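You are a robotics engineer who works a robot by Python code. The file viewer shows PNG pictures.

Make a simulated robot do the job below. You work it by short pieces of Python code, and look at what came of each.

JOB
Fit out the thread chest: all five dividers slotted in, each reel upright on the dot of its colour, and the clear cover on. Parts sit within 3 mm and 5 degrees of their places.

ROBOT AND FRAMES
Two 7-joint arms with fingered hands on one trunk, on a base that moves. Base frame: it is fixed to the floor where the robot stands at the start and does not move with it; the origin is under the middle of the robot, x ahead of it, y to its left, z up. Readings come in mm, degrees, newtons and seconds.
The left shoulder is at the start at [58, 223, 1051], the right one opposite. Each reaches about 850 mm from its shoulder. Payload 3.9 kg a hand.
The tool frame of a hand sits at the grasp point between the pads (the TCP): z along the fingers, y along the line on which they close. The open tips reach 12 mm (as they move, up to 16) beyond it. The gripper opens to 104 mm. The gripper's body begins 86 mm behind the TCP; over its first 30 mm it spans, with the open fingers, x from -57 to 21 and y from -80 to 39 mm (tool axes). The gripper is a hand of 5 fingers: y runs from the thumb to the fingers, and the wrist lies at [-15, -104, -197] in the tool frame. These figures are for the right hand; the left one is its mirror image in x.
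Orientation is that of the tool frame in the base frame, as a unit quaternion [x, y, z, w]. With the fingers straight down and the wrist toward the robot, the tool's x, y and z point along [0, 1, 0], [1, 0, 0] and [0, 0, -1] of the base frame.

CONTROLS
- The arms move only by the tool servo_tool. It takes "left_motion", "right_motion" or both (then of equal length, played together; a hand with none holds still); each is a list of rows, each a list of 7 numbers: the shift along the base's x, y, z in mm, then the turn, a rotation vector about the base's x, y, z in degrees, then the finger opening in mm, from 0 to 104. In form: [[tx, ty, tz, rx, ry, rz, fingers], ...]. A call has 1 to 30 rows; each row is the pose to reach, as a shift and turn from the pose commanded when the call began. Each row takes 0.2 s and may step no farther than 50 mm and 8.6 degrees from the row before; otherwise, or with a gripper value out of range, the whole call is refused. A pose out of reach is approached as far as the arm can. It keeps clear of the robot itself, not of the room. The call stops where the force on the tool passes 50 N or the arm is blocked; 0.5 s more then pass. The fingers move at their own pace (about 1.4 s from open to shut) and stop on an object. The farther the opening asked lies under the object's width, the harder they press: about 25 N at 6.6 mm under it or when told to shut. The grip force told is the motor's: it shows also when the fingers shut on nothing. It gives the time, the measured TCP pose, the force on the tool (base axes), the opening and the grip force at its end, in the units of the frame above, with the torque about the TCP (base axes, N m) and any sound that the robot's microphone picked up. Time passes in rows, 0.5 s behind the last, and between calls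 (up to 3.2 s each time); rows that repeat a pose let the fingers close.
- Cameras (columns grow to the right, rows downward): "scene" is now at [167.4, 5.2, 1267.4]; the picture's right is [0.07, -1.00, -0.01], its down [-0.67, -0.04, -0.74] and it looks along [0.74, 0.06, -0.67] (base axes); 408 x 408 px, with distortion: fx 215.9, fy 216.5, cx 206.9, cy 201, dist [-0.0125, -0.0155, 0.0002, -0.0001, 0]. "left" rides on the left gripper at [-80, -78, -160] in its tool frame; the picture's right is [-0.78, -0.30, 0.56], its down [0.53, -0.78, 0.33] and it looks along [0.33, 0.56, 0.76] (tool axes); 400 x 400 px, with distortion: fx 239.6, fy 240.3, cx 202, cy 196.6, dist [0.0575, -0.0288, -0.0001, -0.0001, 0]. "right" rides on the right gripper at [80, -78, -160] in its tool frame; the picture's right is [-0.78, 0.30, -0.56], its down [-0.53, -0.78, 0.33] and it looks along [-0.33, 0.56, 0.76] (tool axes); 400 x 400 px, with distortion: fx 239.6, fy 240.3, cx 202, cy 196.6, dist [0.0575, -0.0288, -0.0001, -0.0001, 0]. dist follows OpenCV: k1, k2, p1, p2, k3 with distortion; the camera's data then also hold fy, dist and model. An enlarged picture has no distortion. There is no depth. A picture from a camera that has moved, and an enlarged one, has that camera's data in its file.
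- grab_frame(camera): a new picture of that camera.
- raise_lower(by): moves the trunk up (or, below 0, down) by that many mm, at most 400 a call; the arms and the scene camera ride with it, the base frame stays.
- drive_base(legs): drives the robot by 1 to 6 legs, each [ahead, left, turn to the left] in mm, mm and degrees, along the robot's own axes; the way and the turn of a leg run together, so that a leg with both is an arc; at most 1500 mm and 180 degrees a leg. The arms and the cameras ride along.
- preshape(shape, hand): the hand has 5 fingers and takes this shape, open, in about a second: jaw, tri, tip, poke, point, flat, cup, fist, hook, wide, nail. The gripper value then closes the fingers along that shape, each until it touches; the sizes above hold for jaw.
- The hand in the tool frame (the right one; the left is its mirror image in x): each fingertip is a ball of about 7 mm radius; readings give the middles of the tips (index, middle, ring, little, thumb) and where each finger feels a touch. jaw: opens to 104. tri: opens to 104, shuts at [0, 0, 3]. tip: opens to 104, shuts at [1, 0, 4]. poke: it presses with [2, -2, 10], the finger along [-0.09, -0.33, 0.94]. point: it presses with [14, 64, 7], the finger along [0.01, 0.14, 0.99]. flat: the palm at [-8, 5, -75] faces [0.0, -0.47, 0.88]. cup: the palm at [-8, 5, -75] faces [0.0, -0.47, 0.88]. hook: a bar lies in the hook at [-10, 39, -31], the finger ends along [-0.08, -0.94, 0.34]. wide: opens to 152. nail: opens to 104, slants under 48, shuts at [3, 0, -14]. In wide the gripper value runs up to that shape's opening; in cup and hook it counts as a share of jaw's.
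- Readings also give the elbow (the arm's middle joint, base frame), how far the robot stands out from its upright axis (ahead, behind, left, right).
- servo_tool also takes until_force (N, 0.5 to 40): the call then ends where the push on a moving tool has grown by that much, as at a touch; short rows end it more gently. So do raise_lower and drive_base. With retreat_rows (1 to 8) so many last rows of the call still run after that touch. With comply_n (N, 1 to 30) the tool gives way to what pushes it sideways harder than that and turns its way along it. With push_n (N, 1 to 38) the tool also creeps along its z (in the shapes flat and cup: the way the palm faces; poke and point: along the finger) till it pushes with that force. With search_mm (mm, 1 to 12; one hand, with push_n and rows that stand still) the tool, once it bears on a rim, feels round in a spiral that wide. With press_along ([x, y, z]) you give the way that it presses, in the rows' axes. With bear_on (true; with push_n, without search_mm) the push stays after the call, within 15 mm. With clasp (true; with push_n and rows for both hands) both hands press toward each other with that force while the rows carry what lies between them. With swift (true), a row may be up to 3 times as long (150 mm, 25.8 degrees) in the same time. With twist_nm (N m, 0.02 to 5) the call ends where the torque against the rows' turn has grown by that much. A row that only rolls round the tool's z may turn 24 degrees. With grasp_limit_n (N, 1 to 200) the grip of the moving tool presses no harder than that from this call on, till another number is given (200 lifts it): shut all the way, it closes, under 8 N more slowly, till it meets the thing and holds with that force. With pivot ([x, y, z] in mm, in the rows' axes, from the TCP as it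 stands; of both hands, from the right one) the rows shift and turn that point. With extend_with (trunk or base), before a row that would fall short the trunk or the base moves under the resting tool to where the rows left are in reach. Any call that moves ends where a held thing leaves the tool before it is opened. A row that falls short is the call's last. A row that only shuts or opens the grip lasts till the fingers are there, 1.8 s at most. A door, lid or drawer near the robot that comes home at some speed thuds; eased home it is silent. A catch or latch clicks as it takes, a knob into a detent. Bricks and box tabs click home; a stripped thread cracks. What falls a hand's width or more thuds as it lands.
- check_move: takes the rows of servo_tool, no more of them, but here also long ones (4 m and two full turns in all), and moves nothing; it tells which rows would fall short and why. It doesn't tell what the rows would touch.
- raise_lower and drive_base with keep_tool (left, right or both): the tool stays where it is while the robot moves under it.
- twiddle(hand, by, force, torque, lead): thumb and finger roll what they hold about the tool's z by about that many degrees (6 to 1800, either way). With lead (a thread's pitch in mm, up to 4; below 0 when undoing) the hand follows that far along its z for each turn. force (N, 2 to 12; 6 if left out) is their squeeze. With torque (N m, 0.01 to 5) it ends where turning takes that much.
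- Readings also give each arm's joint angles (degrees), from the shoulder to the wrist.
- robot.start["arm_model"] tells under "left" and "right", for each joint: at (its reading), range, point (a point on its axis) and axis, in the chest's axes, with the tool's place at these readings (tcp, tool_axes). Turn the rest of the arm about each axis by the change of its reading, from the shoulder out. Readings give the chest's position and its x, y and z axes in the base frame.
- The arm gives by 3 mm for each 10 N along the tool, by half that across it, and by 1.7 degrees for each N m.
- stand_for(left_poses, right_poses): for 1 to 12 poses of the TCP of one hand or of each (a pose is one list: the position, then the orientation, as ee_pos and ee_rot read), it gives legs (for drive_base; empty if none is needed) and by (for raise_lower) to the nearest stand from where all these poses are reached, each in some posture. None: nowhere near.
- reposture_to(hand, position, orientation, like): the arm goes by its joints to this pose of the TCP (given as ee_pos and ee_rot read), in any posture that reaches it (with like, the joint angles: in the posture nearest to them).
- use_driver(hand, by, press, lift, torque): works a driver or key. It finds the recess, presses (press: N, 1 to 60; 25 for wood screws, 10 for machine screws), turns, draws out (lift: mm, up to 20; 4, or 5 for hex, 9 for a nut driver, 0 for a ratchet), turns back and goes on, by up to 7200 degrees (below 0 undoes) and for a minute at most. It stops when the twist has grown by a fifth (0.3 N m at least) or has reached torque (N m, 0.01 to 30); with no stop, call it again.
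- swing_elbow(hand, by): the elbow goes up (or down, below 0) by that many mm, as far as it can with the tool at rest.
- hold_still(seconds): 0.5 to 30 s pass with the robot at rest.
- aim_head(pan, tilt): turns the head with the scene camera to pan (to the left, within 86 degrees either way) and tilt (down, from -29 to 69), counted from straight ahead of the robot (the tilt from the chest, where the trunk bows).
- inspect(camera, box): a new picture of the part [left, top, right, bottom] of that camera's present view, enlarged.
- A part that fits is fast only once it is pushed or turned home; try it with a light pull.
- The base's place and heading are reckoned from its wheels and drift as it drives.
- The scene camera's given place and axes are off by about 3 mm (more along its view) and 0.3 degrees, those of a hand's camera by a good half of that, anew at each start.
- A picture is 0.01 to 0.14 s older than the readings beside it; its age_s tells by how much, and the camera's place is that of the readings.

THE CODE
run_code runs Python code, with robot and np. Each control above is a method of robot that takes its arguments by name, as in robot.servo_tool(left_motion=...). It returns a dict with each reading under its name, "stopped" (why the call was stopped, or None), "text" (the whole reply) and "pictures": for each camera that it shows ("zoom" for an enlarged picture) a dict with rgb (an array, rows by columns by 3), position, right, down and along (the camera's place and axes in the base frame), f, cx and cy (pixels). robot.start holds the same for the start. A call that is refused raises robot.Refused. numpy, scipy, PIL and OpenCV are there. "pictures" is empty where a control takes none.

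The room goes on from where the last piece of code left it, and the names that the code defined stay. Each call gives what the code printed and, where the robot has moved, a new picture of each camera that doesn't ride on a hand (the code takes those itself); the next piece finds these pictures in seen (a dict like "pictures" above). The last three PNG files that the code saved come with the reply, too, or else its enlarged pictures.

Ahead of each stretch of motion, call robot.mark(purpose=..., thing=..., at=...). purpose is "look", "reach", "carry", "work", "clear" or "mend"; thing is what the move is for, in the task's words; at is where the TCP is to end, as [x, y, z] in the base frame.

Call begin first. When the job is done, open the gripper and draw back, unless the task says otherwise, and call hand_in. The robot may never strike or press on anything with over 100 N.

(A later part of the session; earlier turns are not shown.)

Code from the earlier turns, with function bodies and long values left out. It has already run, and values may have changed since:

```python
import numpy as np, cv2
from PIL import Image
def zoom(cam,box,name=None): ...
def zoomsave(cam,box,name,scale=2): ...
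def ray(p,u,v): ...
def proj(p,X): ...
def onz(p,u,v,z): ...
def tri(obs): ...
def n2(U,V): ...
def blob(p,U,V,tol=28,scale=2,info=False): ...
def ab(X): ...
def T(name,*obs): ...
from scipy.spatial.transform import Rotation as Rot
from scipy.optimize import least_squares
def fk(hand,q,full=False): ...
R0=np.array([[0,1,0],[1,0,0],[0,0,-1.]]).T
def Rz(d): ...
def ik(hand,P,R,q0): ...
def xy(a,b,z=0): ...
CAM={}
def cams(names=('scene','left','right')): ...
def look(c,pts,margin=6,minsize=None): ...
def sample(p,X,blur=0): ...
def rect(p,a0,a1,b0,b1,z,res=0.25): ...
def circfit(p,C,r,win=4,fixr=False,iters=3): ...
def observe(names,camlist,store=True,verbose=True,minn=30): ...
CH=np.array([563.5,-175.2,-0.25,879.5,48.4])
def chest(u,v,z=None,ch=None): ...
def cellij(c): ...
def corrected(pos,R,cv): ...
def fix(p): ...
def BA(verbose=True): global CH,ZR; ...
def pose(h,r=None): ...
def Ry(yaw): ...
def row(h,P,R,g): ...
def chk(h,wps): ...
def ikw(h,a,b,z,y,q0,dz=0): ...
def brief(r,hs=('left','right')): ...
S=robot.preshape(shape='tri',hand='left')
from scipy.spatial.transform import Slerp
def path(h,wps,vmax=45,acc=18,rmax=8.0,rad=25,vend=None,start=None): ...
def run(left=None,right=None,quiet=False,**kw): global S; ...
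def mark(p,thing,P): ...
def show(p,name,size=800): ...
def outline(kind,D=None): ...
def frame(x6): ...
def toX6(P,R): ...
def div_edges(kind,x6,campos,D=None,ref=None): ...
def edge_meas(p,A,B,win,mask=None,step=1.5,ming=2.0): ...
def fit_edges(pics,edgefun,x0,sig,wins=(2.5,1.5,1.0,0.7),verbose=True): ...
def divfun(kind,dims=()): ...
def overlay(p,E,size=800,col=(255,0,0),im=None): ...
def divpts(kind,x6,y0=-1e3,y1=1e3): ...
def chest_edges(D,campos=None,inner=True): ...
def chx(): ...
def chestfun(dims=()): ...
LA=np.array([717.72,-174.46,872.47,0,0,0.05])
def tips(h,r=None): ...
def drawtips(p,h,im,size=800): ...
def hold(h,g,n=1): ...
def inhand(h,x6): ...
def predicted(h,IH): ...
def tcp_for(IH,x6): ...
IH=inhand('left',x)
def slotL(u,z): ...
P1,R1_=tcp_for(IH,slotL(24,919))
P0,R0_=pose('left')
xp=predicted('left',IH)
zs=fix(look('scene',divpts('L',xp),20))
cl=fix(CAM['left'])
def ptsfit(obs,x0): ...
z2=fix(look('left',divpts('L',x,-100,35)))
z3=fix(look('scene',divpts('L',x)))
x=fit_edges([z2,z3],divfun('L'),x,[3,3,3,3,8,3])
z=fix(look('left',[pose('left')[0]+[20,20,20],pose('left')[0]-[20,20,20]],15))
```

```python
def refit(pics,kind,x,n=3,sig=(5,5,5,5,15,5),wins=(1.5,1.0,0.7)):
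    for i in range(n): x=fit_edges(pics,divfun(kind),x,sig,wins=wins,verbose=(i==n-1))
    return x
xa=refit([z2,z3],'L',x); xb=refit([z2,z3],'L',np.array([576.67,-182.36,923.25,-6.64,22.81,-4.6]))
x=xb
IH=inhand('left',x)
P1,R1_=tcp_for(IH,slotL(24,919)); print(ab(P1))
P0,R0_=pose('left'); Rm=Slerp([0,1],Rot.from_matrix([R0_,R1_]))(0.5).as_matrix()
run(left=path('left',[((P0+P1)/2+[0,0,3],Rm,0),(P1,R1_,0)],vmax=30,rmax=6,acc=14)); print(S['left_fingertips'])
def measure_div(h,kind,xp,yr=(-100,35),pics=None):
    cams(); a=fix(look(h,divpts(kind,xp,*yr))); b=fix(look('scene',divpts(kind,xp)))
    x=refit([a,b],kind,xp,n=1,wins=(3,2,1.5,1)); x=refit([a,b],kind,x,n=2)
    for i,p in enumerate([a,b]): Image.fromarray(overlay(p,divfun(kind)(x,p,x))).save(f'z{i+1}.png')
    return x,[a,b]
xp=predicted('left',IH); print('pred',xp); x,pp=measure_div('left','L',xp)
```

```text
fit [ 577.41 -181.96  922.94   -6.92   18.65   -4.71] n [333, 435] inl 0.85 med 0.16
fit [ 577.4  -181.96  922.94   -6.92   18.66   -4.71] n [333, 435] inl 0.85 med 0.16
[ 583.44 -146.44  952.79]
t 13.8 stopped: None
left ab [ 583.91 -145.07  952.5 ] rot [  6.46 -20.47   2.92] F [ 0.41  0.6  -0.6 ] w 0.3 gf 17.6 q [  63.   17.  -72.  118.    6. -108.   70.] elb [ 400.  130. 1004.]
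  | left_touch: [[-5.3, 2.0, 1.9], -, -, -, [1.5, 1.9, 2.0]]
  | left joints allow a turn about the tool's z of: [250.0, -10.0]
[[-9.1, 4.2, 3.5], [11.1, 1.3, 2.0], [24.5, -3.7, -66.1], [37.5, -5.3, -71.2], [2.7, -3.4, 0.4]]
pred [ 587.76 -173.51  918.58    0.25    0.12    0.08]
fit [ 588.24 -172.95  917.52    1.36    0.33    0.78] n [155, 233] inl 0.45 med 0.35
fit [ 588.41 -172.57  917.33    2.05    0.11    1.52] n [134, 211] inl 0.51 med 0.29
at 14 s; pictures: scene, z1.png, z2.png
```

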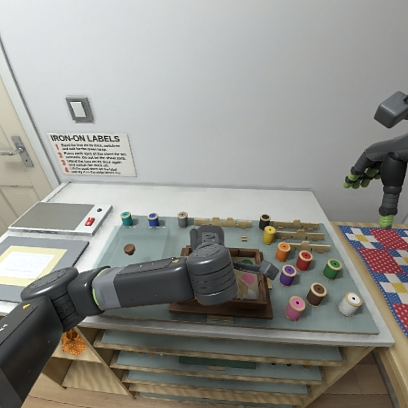

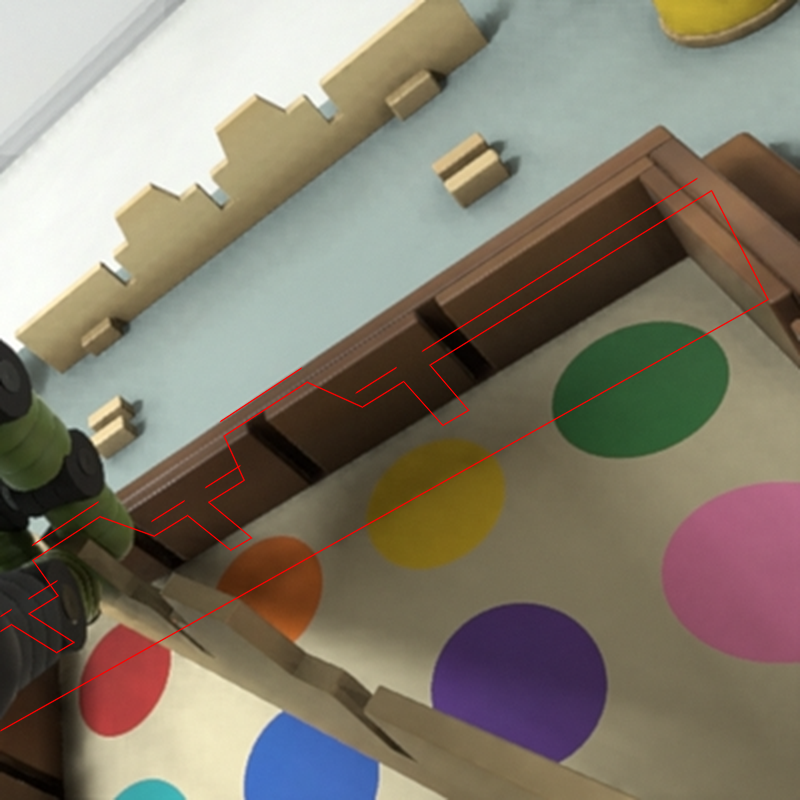

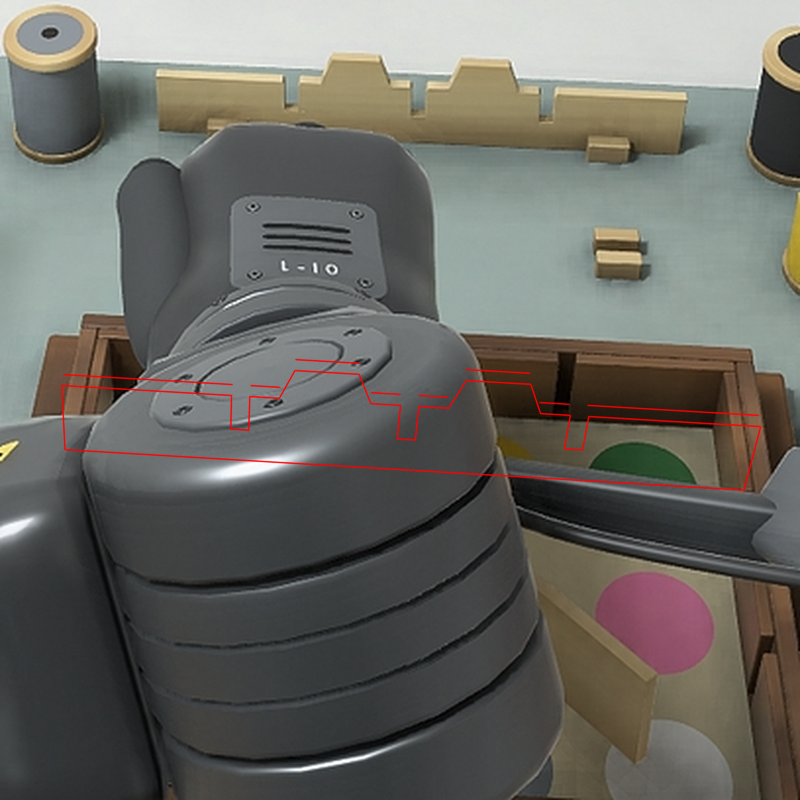

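```python
show(CAM['left'],'z1.png')
zt=fix(look('left',[pose('left')[0]+[20,20,20],pose('left')[0]-[20,20,20]],15)); show(zt,'z2.png')
zs=fix(look('scene',[chest(-100,120,912),chest(90,-120,912),chest(-100,-120,884),chest(85,110,912)],2)); show(zs,'z3.png')
```

```text
at 14 s; pictures: z1.png, z2.png, z3.png
```

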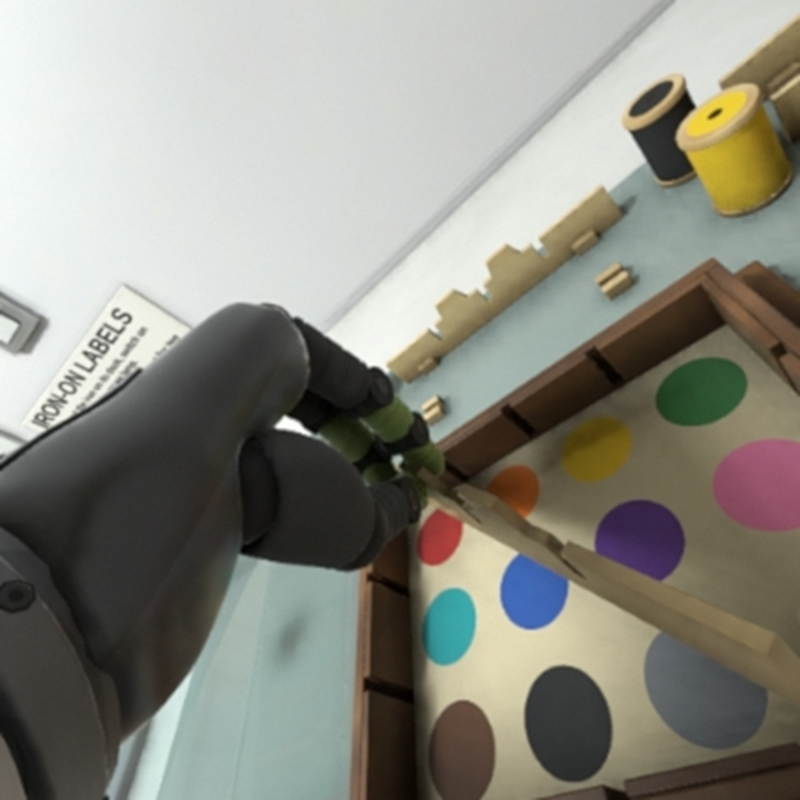

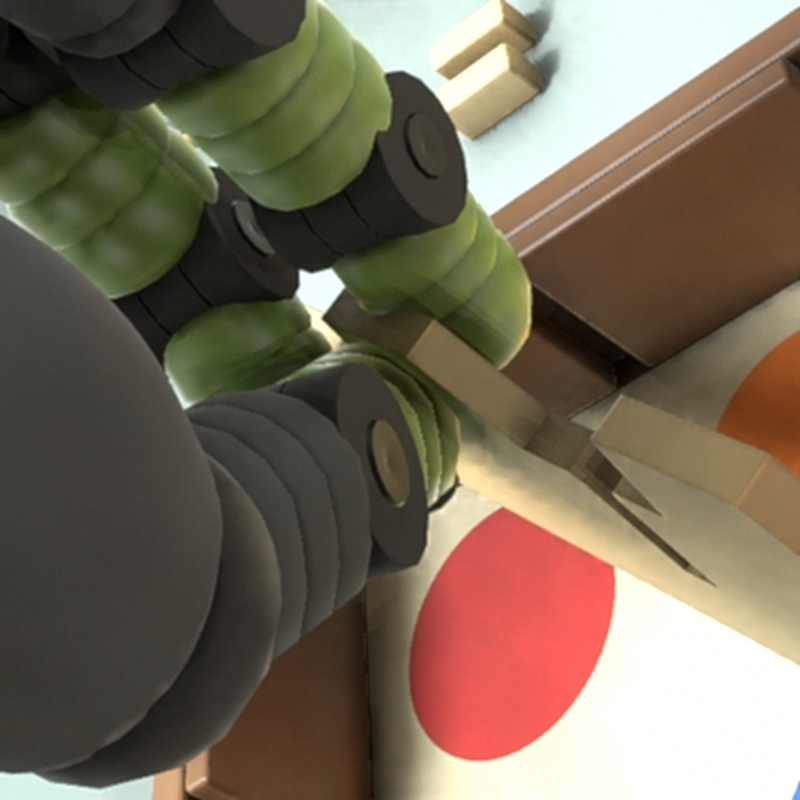

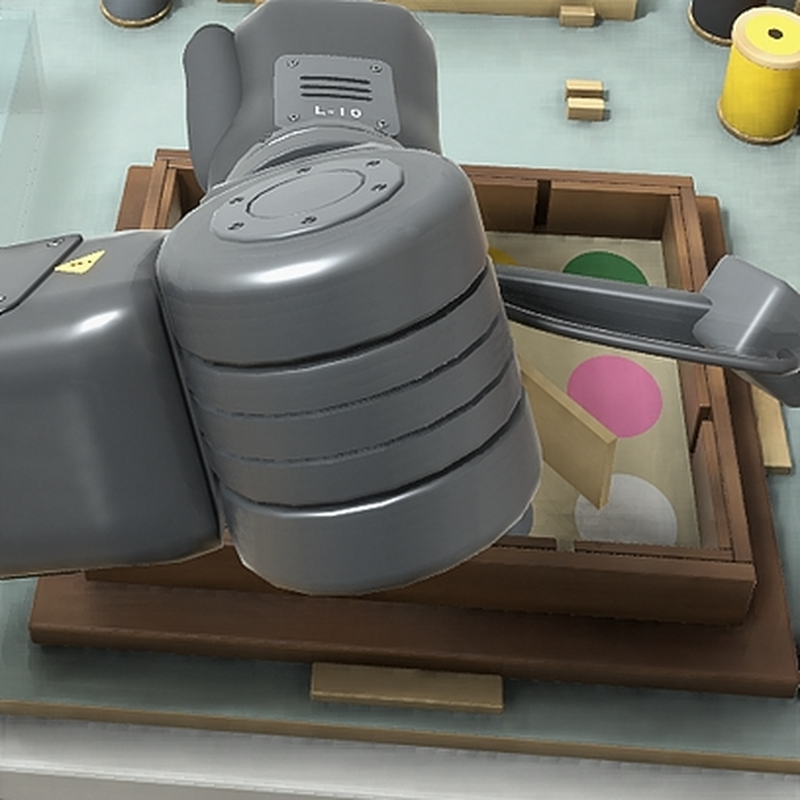

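```python
cl=fix(CAM['left'])
x=ptsfit([(zt,(2,15,40),(434,319)),(zt,(-2,15,40),(408,359)),(zt,(2,33,40),(346,289)),(zt,(-2,33,40),(322,318)),(zt,(2,-15,40),(622,395)),(zt,(-2,-15,40),(593,442)),(zt,(2,-33,40),(767,453)),(zt,(-2,-33,40),(738,505)),(cl,(2,-99,28),(777,634)),(cl,(-2,-99,28),(764,657)),(zs,(-2,-99,28),(613,441)),(zs,(-2,-99,0),(602,509))],xp+[0,0,0,0,0,-45])
a=fix(look('left',divpts('L',x,-100,35))); b=fix(look('scene',divpts('L',x,-100,-40)))
x=refit([a,b,zt],'L',x)
for i,p in enumerate([a,b,zt]): Image.fromarray(drawtips(p,'left',overlay(p,divfun('L')(x,p,x)))).save(f'z{i+1}.png')
Pd,Rd=frame(x); print('tips in divider',(tips('left')[[0,1,4]]-Pd)@Rd)
print('corners',np.array([ab(Pd+Rd@c) for c in [(0,99,0),(0,-99,0)]]))
IH=inhand('left',x); P1,R1_=tcp_for(IH,slotL(24,919)); print(ab(P1),np.degrees(Rot.from_matrix(Rz(-18.7)@R1_@R0.T).as_rotvec()), Rz(-18.7)@R1_)
```

```text
[ 560.13 -167.09  922.9    -7.34    6.37  -48.09] 2.2995223321560445
fit [ 559.16 -167.22  923.27   -7.45    7.08  -48.18] n [361, 163, 236] inl 0.79 med 0.12
tips in divider [[  6.83  28.01  31.48]
 [-11.17  37.63  32.95]
 [ -7.53  28.75  31.21]]
corners [[ 631.27 -100.59  910.52]
 [ 487.06 -233.84  936.01]]
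[ 583.71 -145.86  952.07] [ 18.48 -26.53  50.13] [[-0.79  0.55  0.25]
 [ 0.6   0.66  0.45]
 [ 0.08  0.51 -0.85]]
at 14 s; pictures: z1.png, z2.png, z3.png
```

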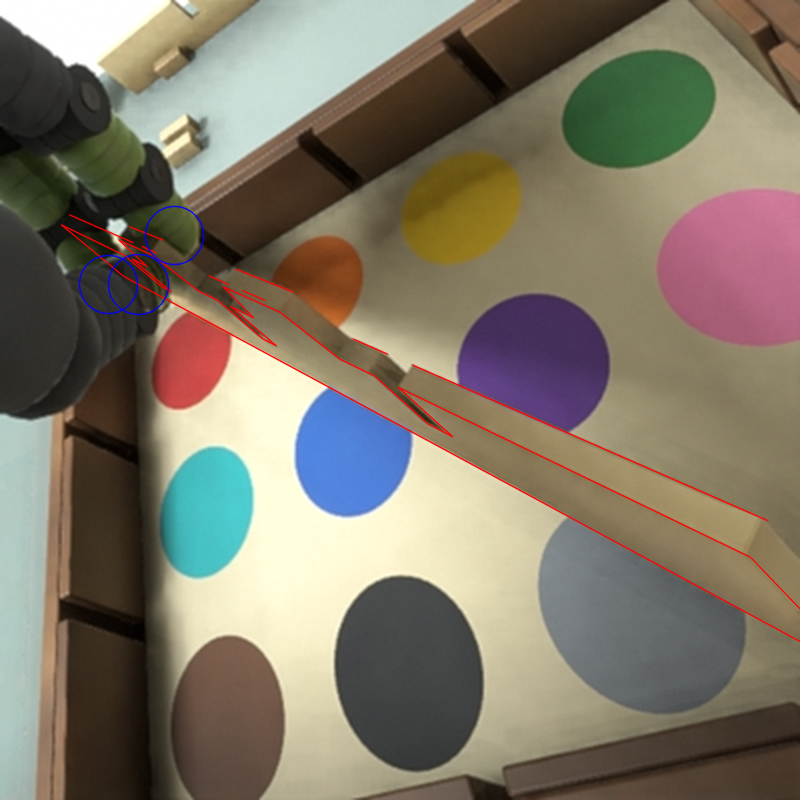

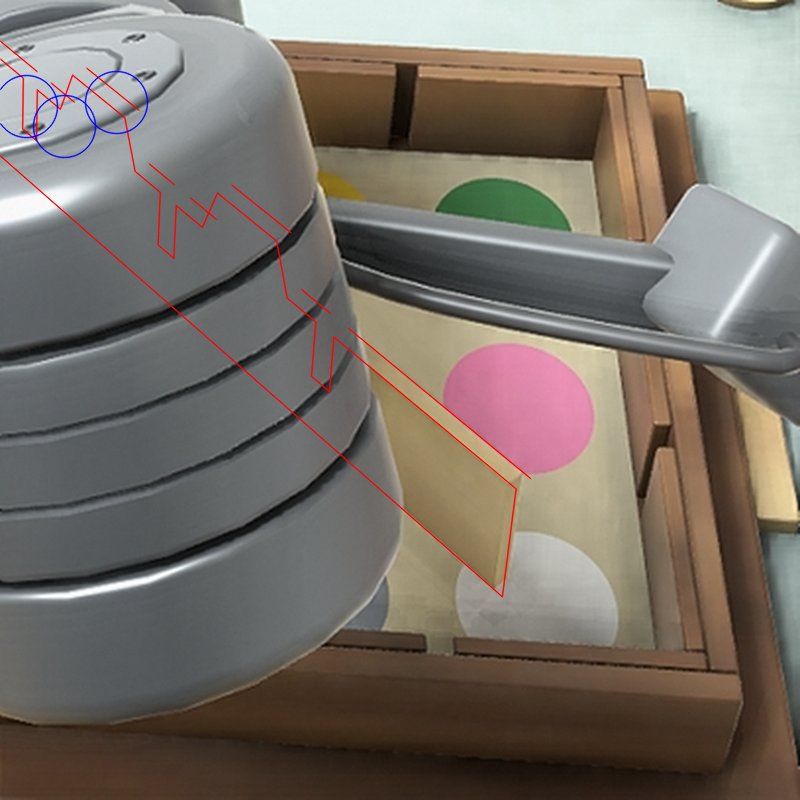

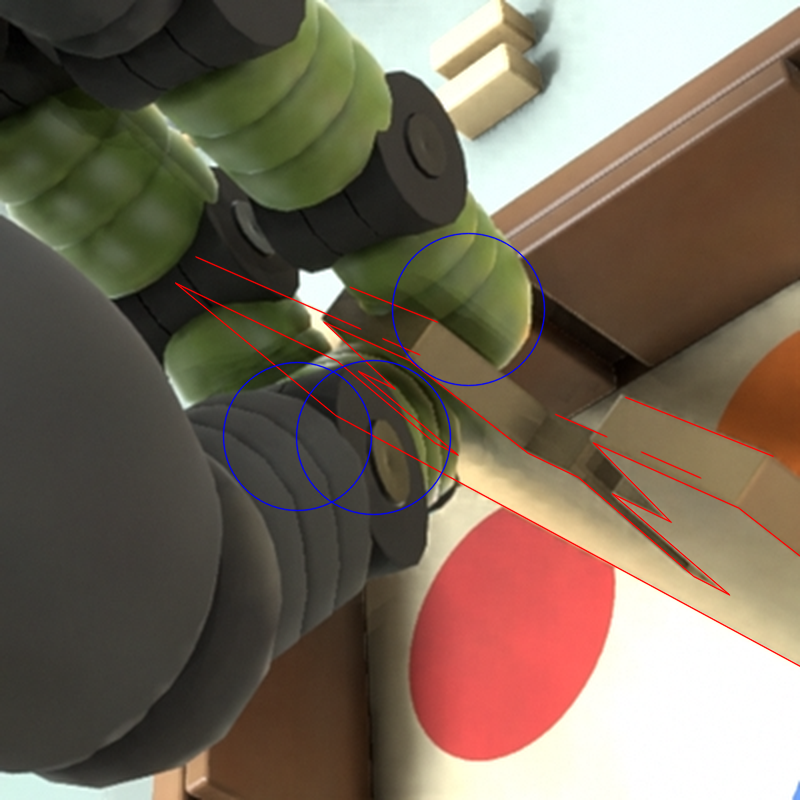

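```python
def ikS(h,P,R,q0=None):
    Rc=np.array(S['chest axes']).T; Pc=np.array(S['chest position'])
    q,e=ik(h,Rc.T@(P-Pc),Rc.T@R,np.array(S[h+'_joint angles'] if q0 is None else q0,float))
    pts=[ab(Rc@p+Pc).round() for p in fk(h,q,True)[2]]
    return q.round(),round(e,1),pts[3],pts[5]
for nm,yaw in (('same',0),('flip',-179.9)):
  for u in (24,-24,154.5):
    rows=[]
    for z in (925,884 if u<100 else 872.5):
        t=slotL(u,z); t[5]+=yaw; P,R=tcp_for(IH,t); rows.append(row('left',P,R,0)); print(nm,u,z,ikS('left',P,R))
    print(robot.check_move(left_motion=rows)['text'].split('\n')[0])
print(Rz(-18.7)@R)
```

```text
same 24 925 (array([  36.,  -23.,  -43.,   86.,  -70., -115.,   56.]), np.float64(2.7), array([300., -89., 917.]), array([ 462., -292., 1073.]))
same 24 884 (array([  35.,  -21.,  -45.,   82.,  -67., -115.,   63.]), np.float64(0.0), array([294., -77., 907.]), array([ 464., -295., 1033.]))
every row is in reach
same -24 925 (array([  28.,  -23.,  -47.,   96.,  -78., -115.,   51.]), np.float64(9.1), array([260., -90., 893.]), array([ 410., -287., 1068.]))
same -24 884 (array([  25.,  -22.,  -47.,   91.,  -76., -115.,   58.]), np.float64(0.0), array([251., -87., 887.]), array([ 416., -295., 1033.]))
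every row is in reach
same 154.5 925 (array([  75.,  -14.,  -73.,   49.,   -5., -113.,   91.]), np.float64(0.0), array([ 423.,  -45., 1064.]), array([ 594., -294., 1074.]))
same 154.5 872.5 (array([  70.,  -15.,  -75.,   44.,   -6., -109.,   95.]), np.float64(0.0), array([ 413.,  -53., 1042.]), array([ 594., -294., 1022.]))
every row is in reach
flip 24 925 (array([  65.,   -6.,  -14.,   42.,   82., -114.,  -90.]), np.float64(0.1), array([ 420.,   13., 1022.]), array([ 711.,  -55., 1074.]))
flip 24 884 (array([  64.,   -6.,  -16.,   37.,   80., -113.,  -96.]), np.float64(0.1), array([ 416.,   13., 1014.]), array([ 711.,  -55., 1033.]))
every row is in reach
flip -24 925 (array([  54.,   -4.,  -16.,   64.,   87., -115.,  -78.]), np.float64(0.0), array([390.,  24., 968.]), array([ 663.,  -55., 1074.]))
flip -24 884 (array([  52.,   -3.,  -17.,   61.,   85., -113.,  -84.]), np.float64(0.0), array([382.,  28., 956.]), array([ 663.,  -55., 1033.]))
every row is in reach
flip 154.5 925 (array([  84.,   -7.,  -17.,    7.,   79., -100., -111.]), np.float64(67.8), array([ 446.,    8., 1124.]), array([ 745.,  -30., 1093.]))
flip 154.5 872.5 (array([  80.,   -7.,  -20.,    7.,   80.,  -97., -115.]), np.float64(72.5), array([ 443.,    8., 1100.]), array([ 739.,  -31., 1048.]))
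left hand would fall short: row 1, 2 (row 1: the arm is stretched; short by 28.0 mm and 25.0 degrees; no clear posture reaches the last pose from here; it does with the base 100.0 mm ahead and 0.0 to the left and the trunk moved by -150.0; with extend_with the robot looks for a place from which the rows are in reach)
[[ 0.79 -0.55 -0.25]
 [-0.6  -0.66 -0.45]
 [ 0.08  0.51 -0.85]]
at 14 s; pictures: scene
```

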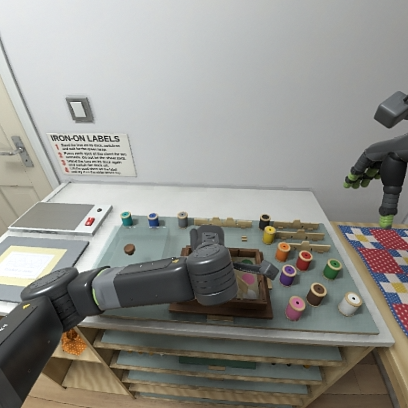

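```python
mark('mend','near long divider',tcp_for(IH,slotL(24,884.1))[0])
w1=x+[3,-1,9,4,-3,6]; w2=slotL(24,930)+[-8,2,0,0,0,-14]; w3=slotL(24,921)
pl=path('left',[(*tcp_for(IH,w),0) for w in (w1,w2,w3)],vmax=30,rmax=6,acc=12,rad=10)
print(len(pl),robot.check_move(left_motion=[row('left',*w) for w in pl])['text'].split('\n')[0])
run(left=pl); print(S['left_fingertips'],S['chest position'])
xp=predicted('left',IH); print('pred',xp); x,pp=measure_div('left','L',xp); show(CAM['left'],'z3.png')
```

```text
10 every row is in reach
t 16.9 stopped: None
left ab [ 584.51 -146.75  953.8 ] rot [ 18.27 -26.92  50.22] F [-0.7   0.13  0.2 ] w 0.3 gf 25.0 q [ 107.  -12. -122.   85.   70. -115.  140.] elb [ 436.  -36. 1225.]
  | left_touch: [[-5.6, 1.3, 6.4], -, -, -, -]
  | left joints allow a turn about the tool's z of: [260.0, -30.0]
[[-7.3, 0.6, 1.7], [8.7, -0.2, 1.5], [24.5, -3.7, -66.1], [37.5, -5.3, -71.2], [-0.2, -2.5, 1.7]] [137.4, -139.1, 1161.7]
pred [ 588.4  -175.93  920.77   -0.03   -0.43    0.08]
fit [ 588.49 -174.82  920.85    0.45   -1.95   -0.19] n [300, 238] inl 0.36 med 0.45
fit [ 588.35 -175.07  920.71   -0.16   -1.59   -0.48] n [256, 220] inl 0.42 med 0.36
at 17 s; pictures: scene, z1.png, z2.png, z3.png
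```

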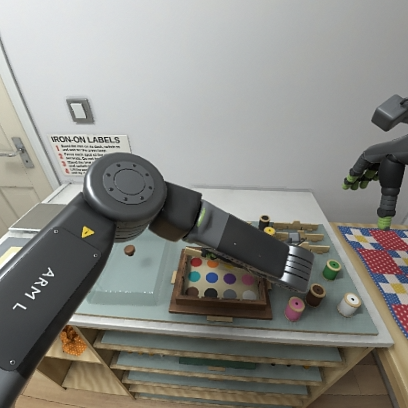

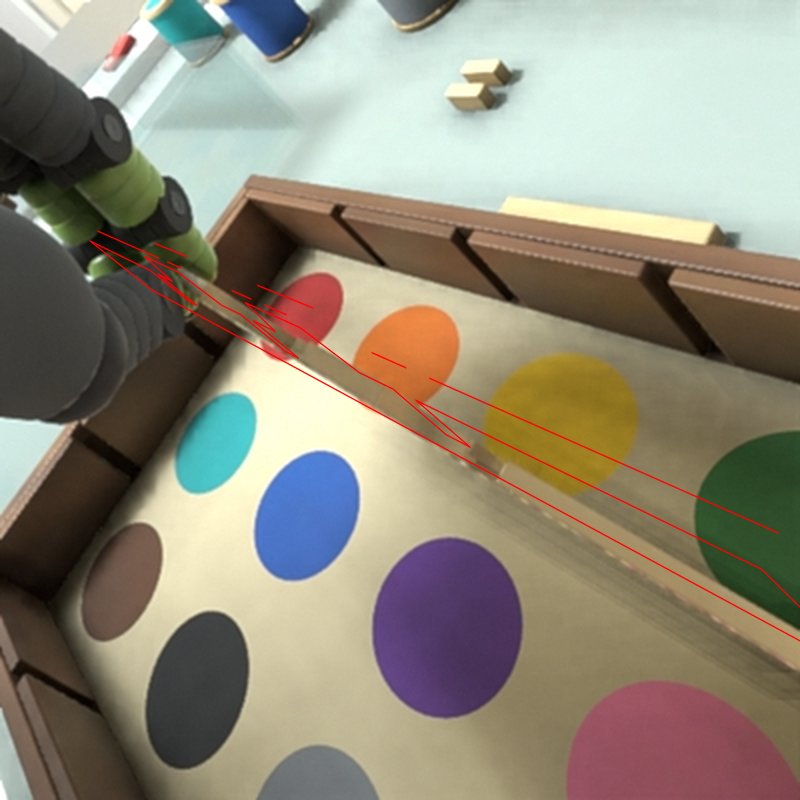

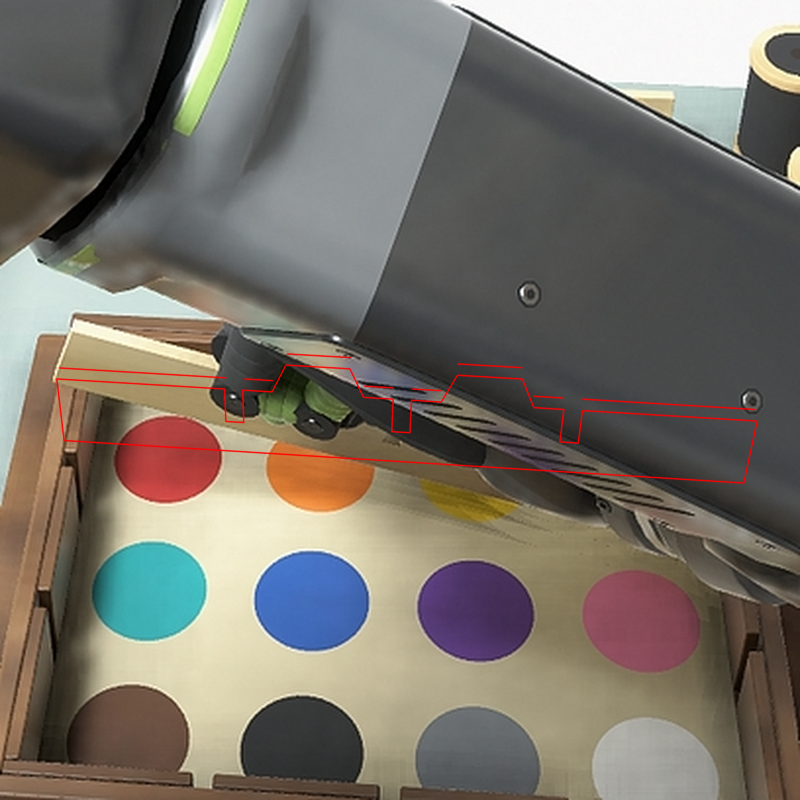

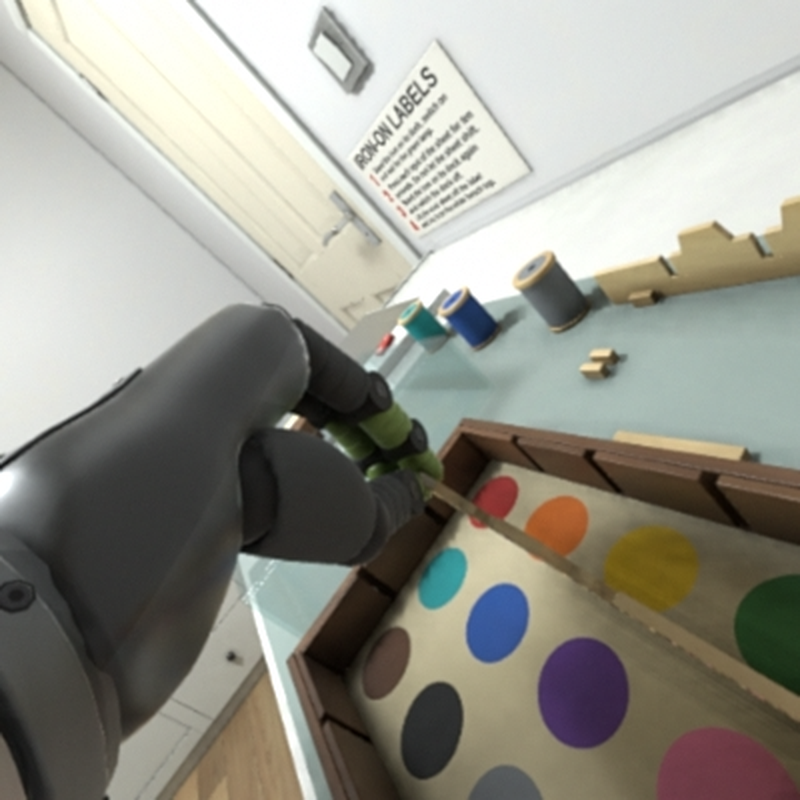

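```python
zt=fix(look('left',[pose('left')[0]+[20,20,20],pose('left')[0]-[20,20,20]],15)); show(zt,'z1.png')
zu=zoom('left',[270,240,400,400]); zu['cam']='left'; zu=fix(zu); show(zu,'z2.png')
zv=zoom('right',[0,60,130,260]); zv['cam']='right'; zv=fix(zv); show(zv,'z3.png')
```

```text
at 17 s; pictures: z1.png, z2.png, z3.png
```

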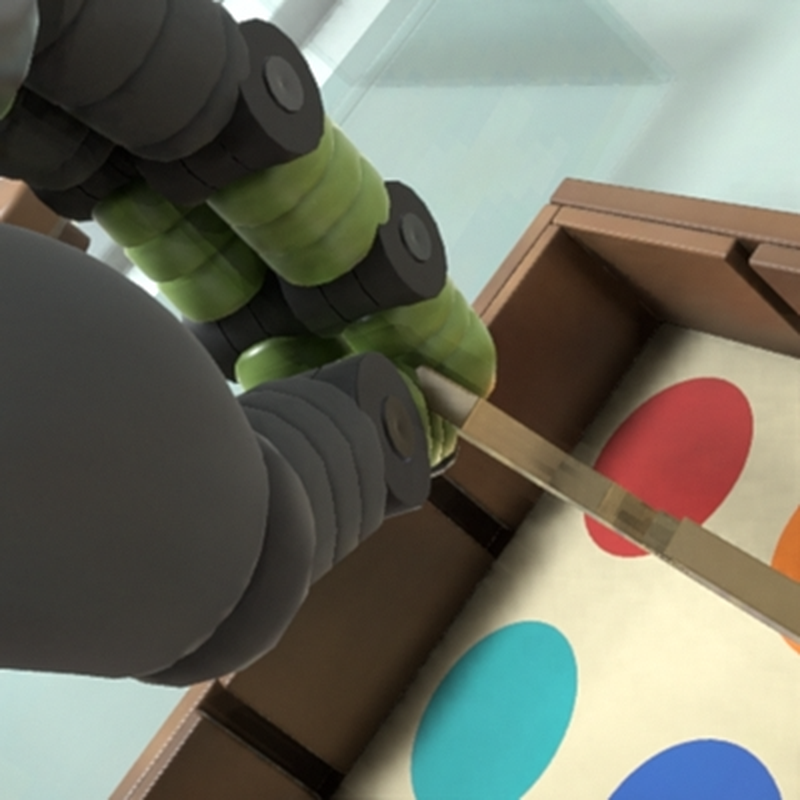

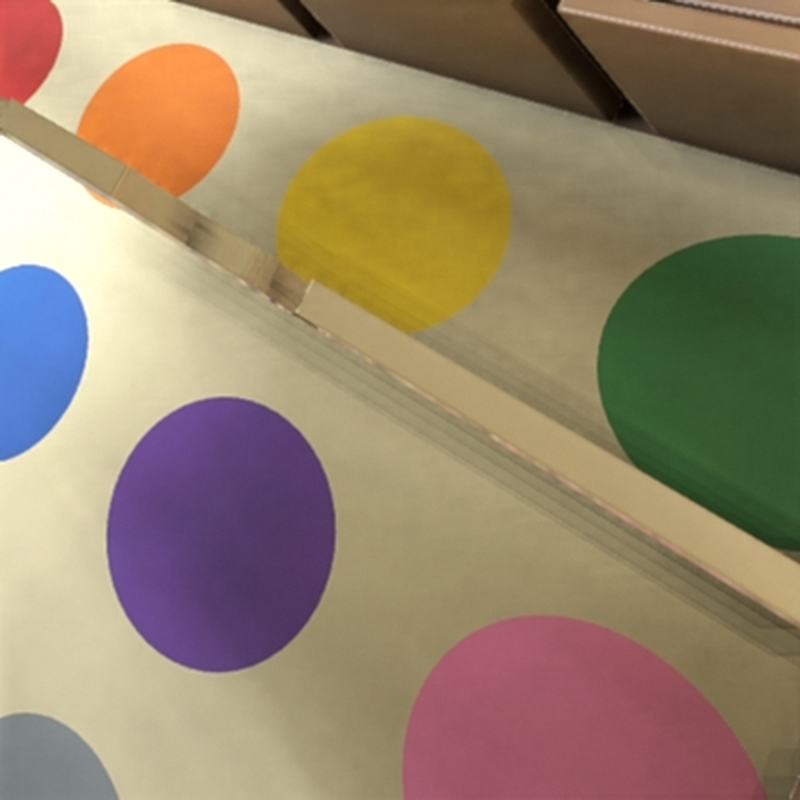

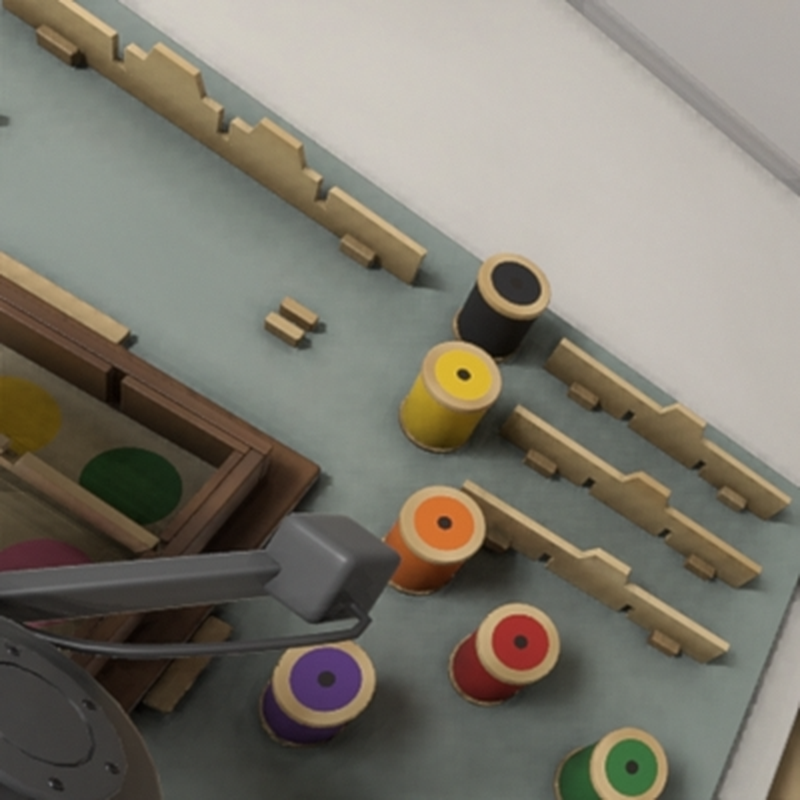

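```python
observe(['d_red','d_orange','d_yellow','d_teal','d_blue','d_purple','d_brown','d_black','r_grey'],['left'],verbose=False); observe(['r_black','r_yellow','r_orange','r_red','r_purple','r_green','d_green'],['right'],verbose=False); BA()
b=pp[1]
x=ptsfit([(b,(-2,99,28),(72,328)),(b,(-2,99,0),(55,381)),(zt,(2,15,40),(480,398)),(zt,(-2,15,40),(459,430)),(zu,(2,-33,40),(129,167)),(zu,(-2,-33,40),(112,196)),(zu,(2,-50.6,28),(313,279)),(zu,(-2,-50.6,28),(295,313)),(zv,(2,-50.6,28),(26,453)),(zv,(2,-99,28),(160,541)),(zv,(-2,-99,28),(148,551))],xp)
a=fix(look('left',divpts('L',x,-100,35))); b=fix(look('scene',divpts('L',x,-20,100))); c=fix(look('right',divpts('L',x,-100,-40),12))
x=refit([a,b,c],'L',x)
for i,p in enumerate([a,b,c]):
    im=overlay(p,divfun('L')(x,p,x)); im=overlay(p,chestfun()(chx(),p,chx()),col=(0,255,255),im=im); Image.fromarray(im).save(f'z{i+1}.png')
Pd,Rd=frame(x); print('tips in divider',(tips('left')[[0,1,4]]-Pd)@Rd)
def inchest(X): P,R=frame(chx()); return (np.array(X)-P)@R
print('corners (chest frame)',inchest([Pd+Rd@c for c in [(0,99,0),(0,99,28),(0,-99,0),(0,-99,28)]]))
```

```text
scene [ 0.26 -3.06  1.81 -0.06  0.1   0.18]
left [ 1.1  -0.07 -2.9   0.05  0.1   0.03]
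right [-1.26  2.63  0.5   0.23 -0.05  0.09]
CH [ 562.28 -176.02    0.    884.77   47.96] sd [0.46 0.57 0.08 0.93 0.07] ZR 922.45 res mean/max 0.06 0.28 d_white scene
[ 591.66 -169.45  913.68   16.81   -8.86   -3.45] 2.250370605696105
fit [ 590.78 -169.89  913.72   17.04   -7.67   -2.61] n [338, 271, 118] inl 0.62 med 0.2
tips in divider [[ 4.52 30.19 30.62]
 [-8.82 39.06 30.81]
 [-2.99 31.99 30.  ]]
corners (chest frame) [[ 28.95 100.86  57.7 ]
 [ 25.01  92.83  84.23]
 [ 28.05 -88.6    0.21]
 [ 24.11 -96.63  26.74]]
at 17 s; pictures: z1.png, z2.png, z3.png
```

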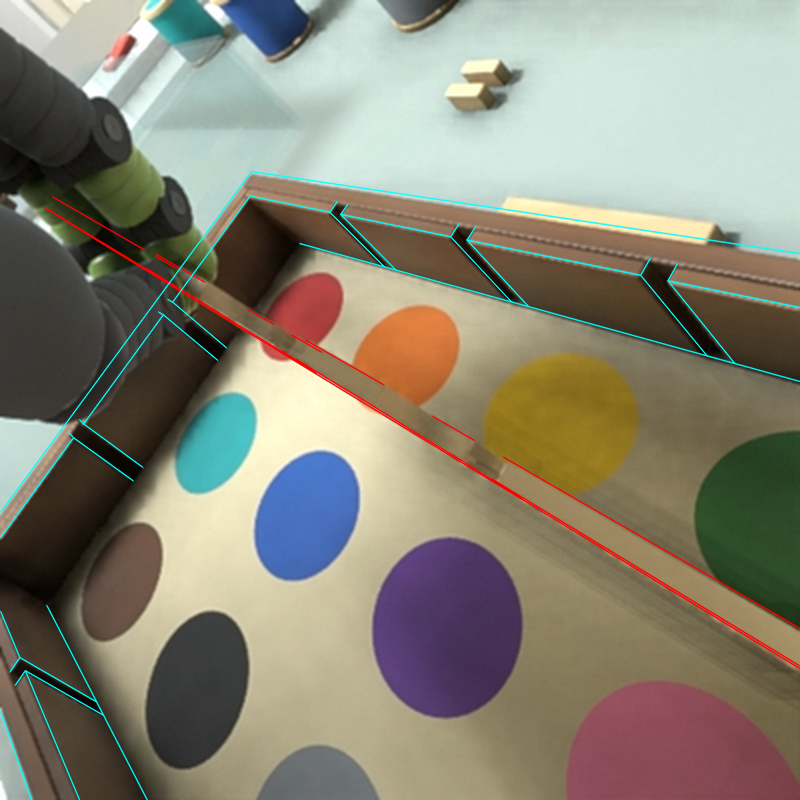

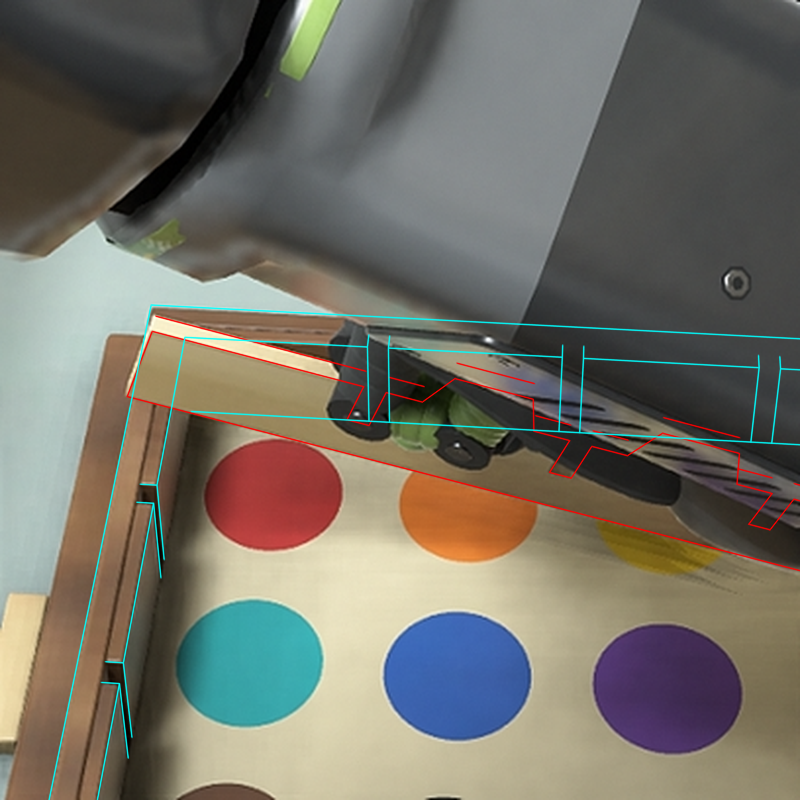

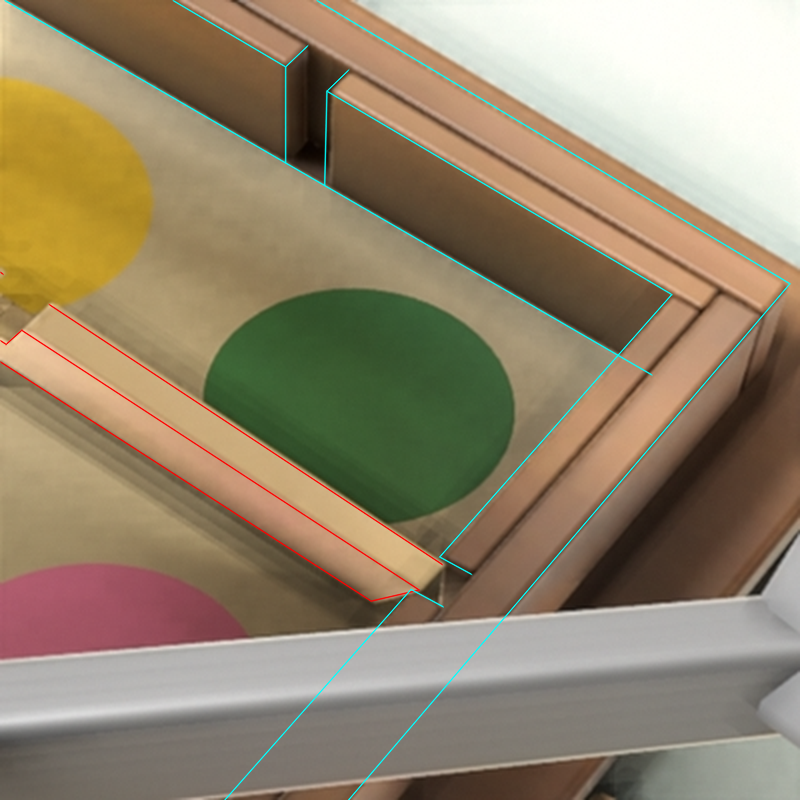

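```python
IH=inhand('left',x)
def inclined(theta,vtop,zc,u=24):
    Pc_,Rc_=frame(chx()); R=Rc_@Rot.from_euler('x',theta,degrees=True).as_matrix()
    t=np.radians(theta); corner=Pc_+Rc_@np.array([u,vtop+28*np.sin(t),zc])
    return toX6(corner+R@np.array([0,99,0]),R)
def corners(x,kind='L'):
    Pd,Rd=frame(x); l=99 if kind=='L' else 75
    return inchest([Pd+Rd@c for c in [(0,l,0),(0,l,28),(0,-l,0),(0,-l,28)]])
w1=inclined(16.5,-97,0.3); w2=inclined(14,-99.3,0.0)
pl=path('left',[(*tcp_for(IH,w),0) for w in (w1,w2)],vmax=14,rmax=3,acc=8,rad=1)
print(len(pl),[ab(p[0]) for p in pl],robot.check_move(left_motion=[row('left',*w) for w in pl])['text'].split('\n')[0])
run(left=pl); print(S['left_fingertips'])
xp=predicted('left',IH); print('pred',xp,corners(xp))
def meas3(xp,n=1):
    cams(); a=fix(look('left',divpts('L',xp,-100,35))); b=fix(look('scene',divpts('L',xp,-20,100))); c=fix(look('right',divpts('L',xp,-100,-40),12))
    x=refit([a,b,c],'L',xp,n=n,wins=(3,2,1.5,1)); x=refit([a,b,c],'L',x,n=2)
    for i,p in enumerate([a,b,c]):
        im=overlay(p,divfun('L')(x,p,x)); Image.fromarray(im).save(f'z{i+1}.png')
    Pd,Rd=frame(x); print('tips in divider',(tips('left')[[0,1,4]]-Pd)@Rd); print(corners(x))
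    return x,[a,b,c]
x,pp=meas3(xp)
```

```text
5 [array([ 584.48, -146.78,  953.78]), array([ 584.44, -146.84,  953.73]), array([ 584.4 , -146.9 ,  953.69]), array([ 584.37, -147.18,  951.38]), array([ 584.37, -147.53,  948.15])] every row is in reach
t 18.3 stopped: None
left ab [ 585.2  -146.88  948.3 ] rot [ 19.64 -18.14  51.5 ] F [-0.35 -0.09 -0.3 ] w 0.3 gf 25.4 q [ 105.  -10. -117.   81.   72. -115.  134.] elb [ 439.  -22. 1216.]
  | left_touch: [[-4.2, 1.0, 6.4], -, -, -, -]
  | left joints allow a turn about the tool's z of: [230.0, -30.0]
[[-7.3, 0.6, 1.7], [8.7, -0.2, 1.5], [24.5, -3.7, -66.1], [37.5, -5.3, -71.2], [-0.2, -2.5, 1.7]]
pred [ 587.06 -171.76  908.83   14.1     0.05   -0.03] [[ 24.86 100.27  48.17]
 [ 24.88  93.45  75.33]
 [ 24.7  -91.76  -0.06]
 [ 24.72 -98.59  27.1 ]]
fit [ 588.07 -171.86  906.23   13.74    0.02   -0.24] n [368, 329, 85] inl 0.56 med 0.24
fit [ 588.04 -172.28  906.23   13.67    0.16   -0.18] n [357, 315, 75] inl 0.66 med 0.19
tips in divider [[ 3.4  31.09 33.25]
 [-9.97 39.91 33.49]
 [-4.11 32.87 32.64]]
[[ 26.14  99.93  44.86]
 [ 26.2   93.31  72.07]
 [ 25.37 -92.46  -1.94]
 [ 25.43 -99.08  25.27]]
at 18 s; pictures: scene, z1.png, z2.png, z3.png
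```

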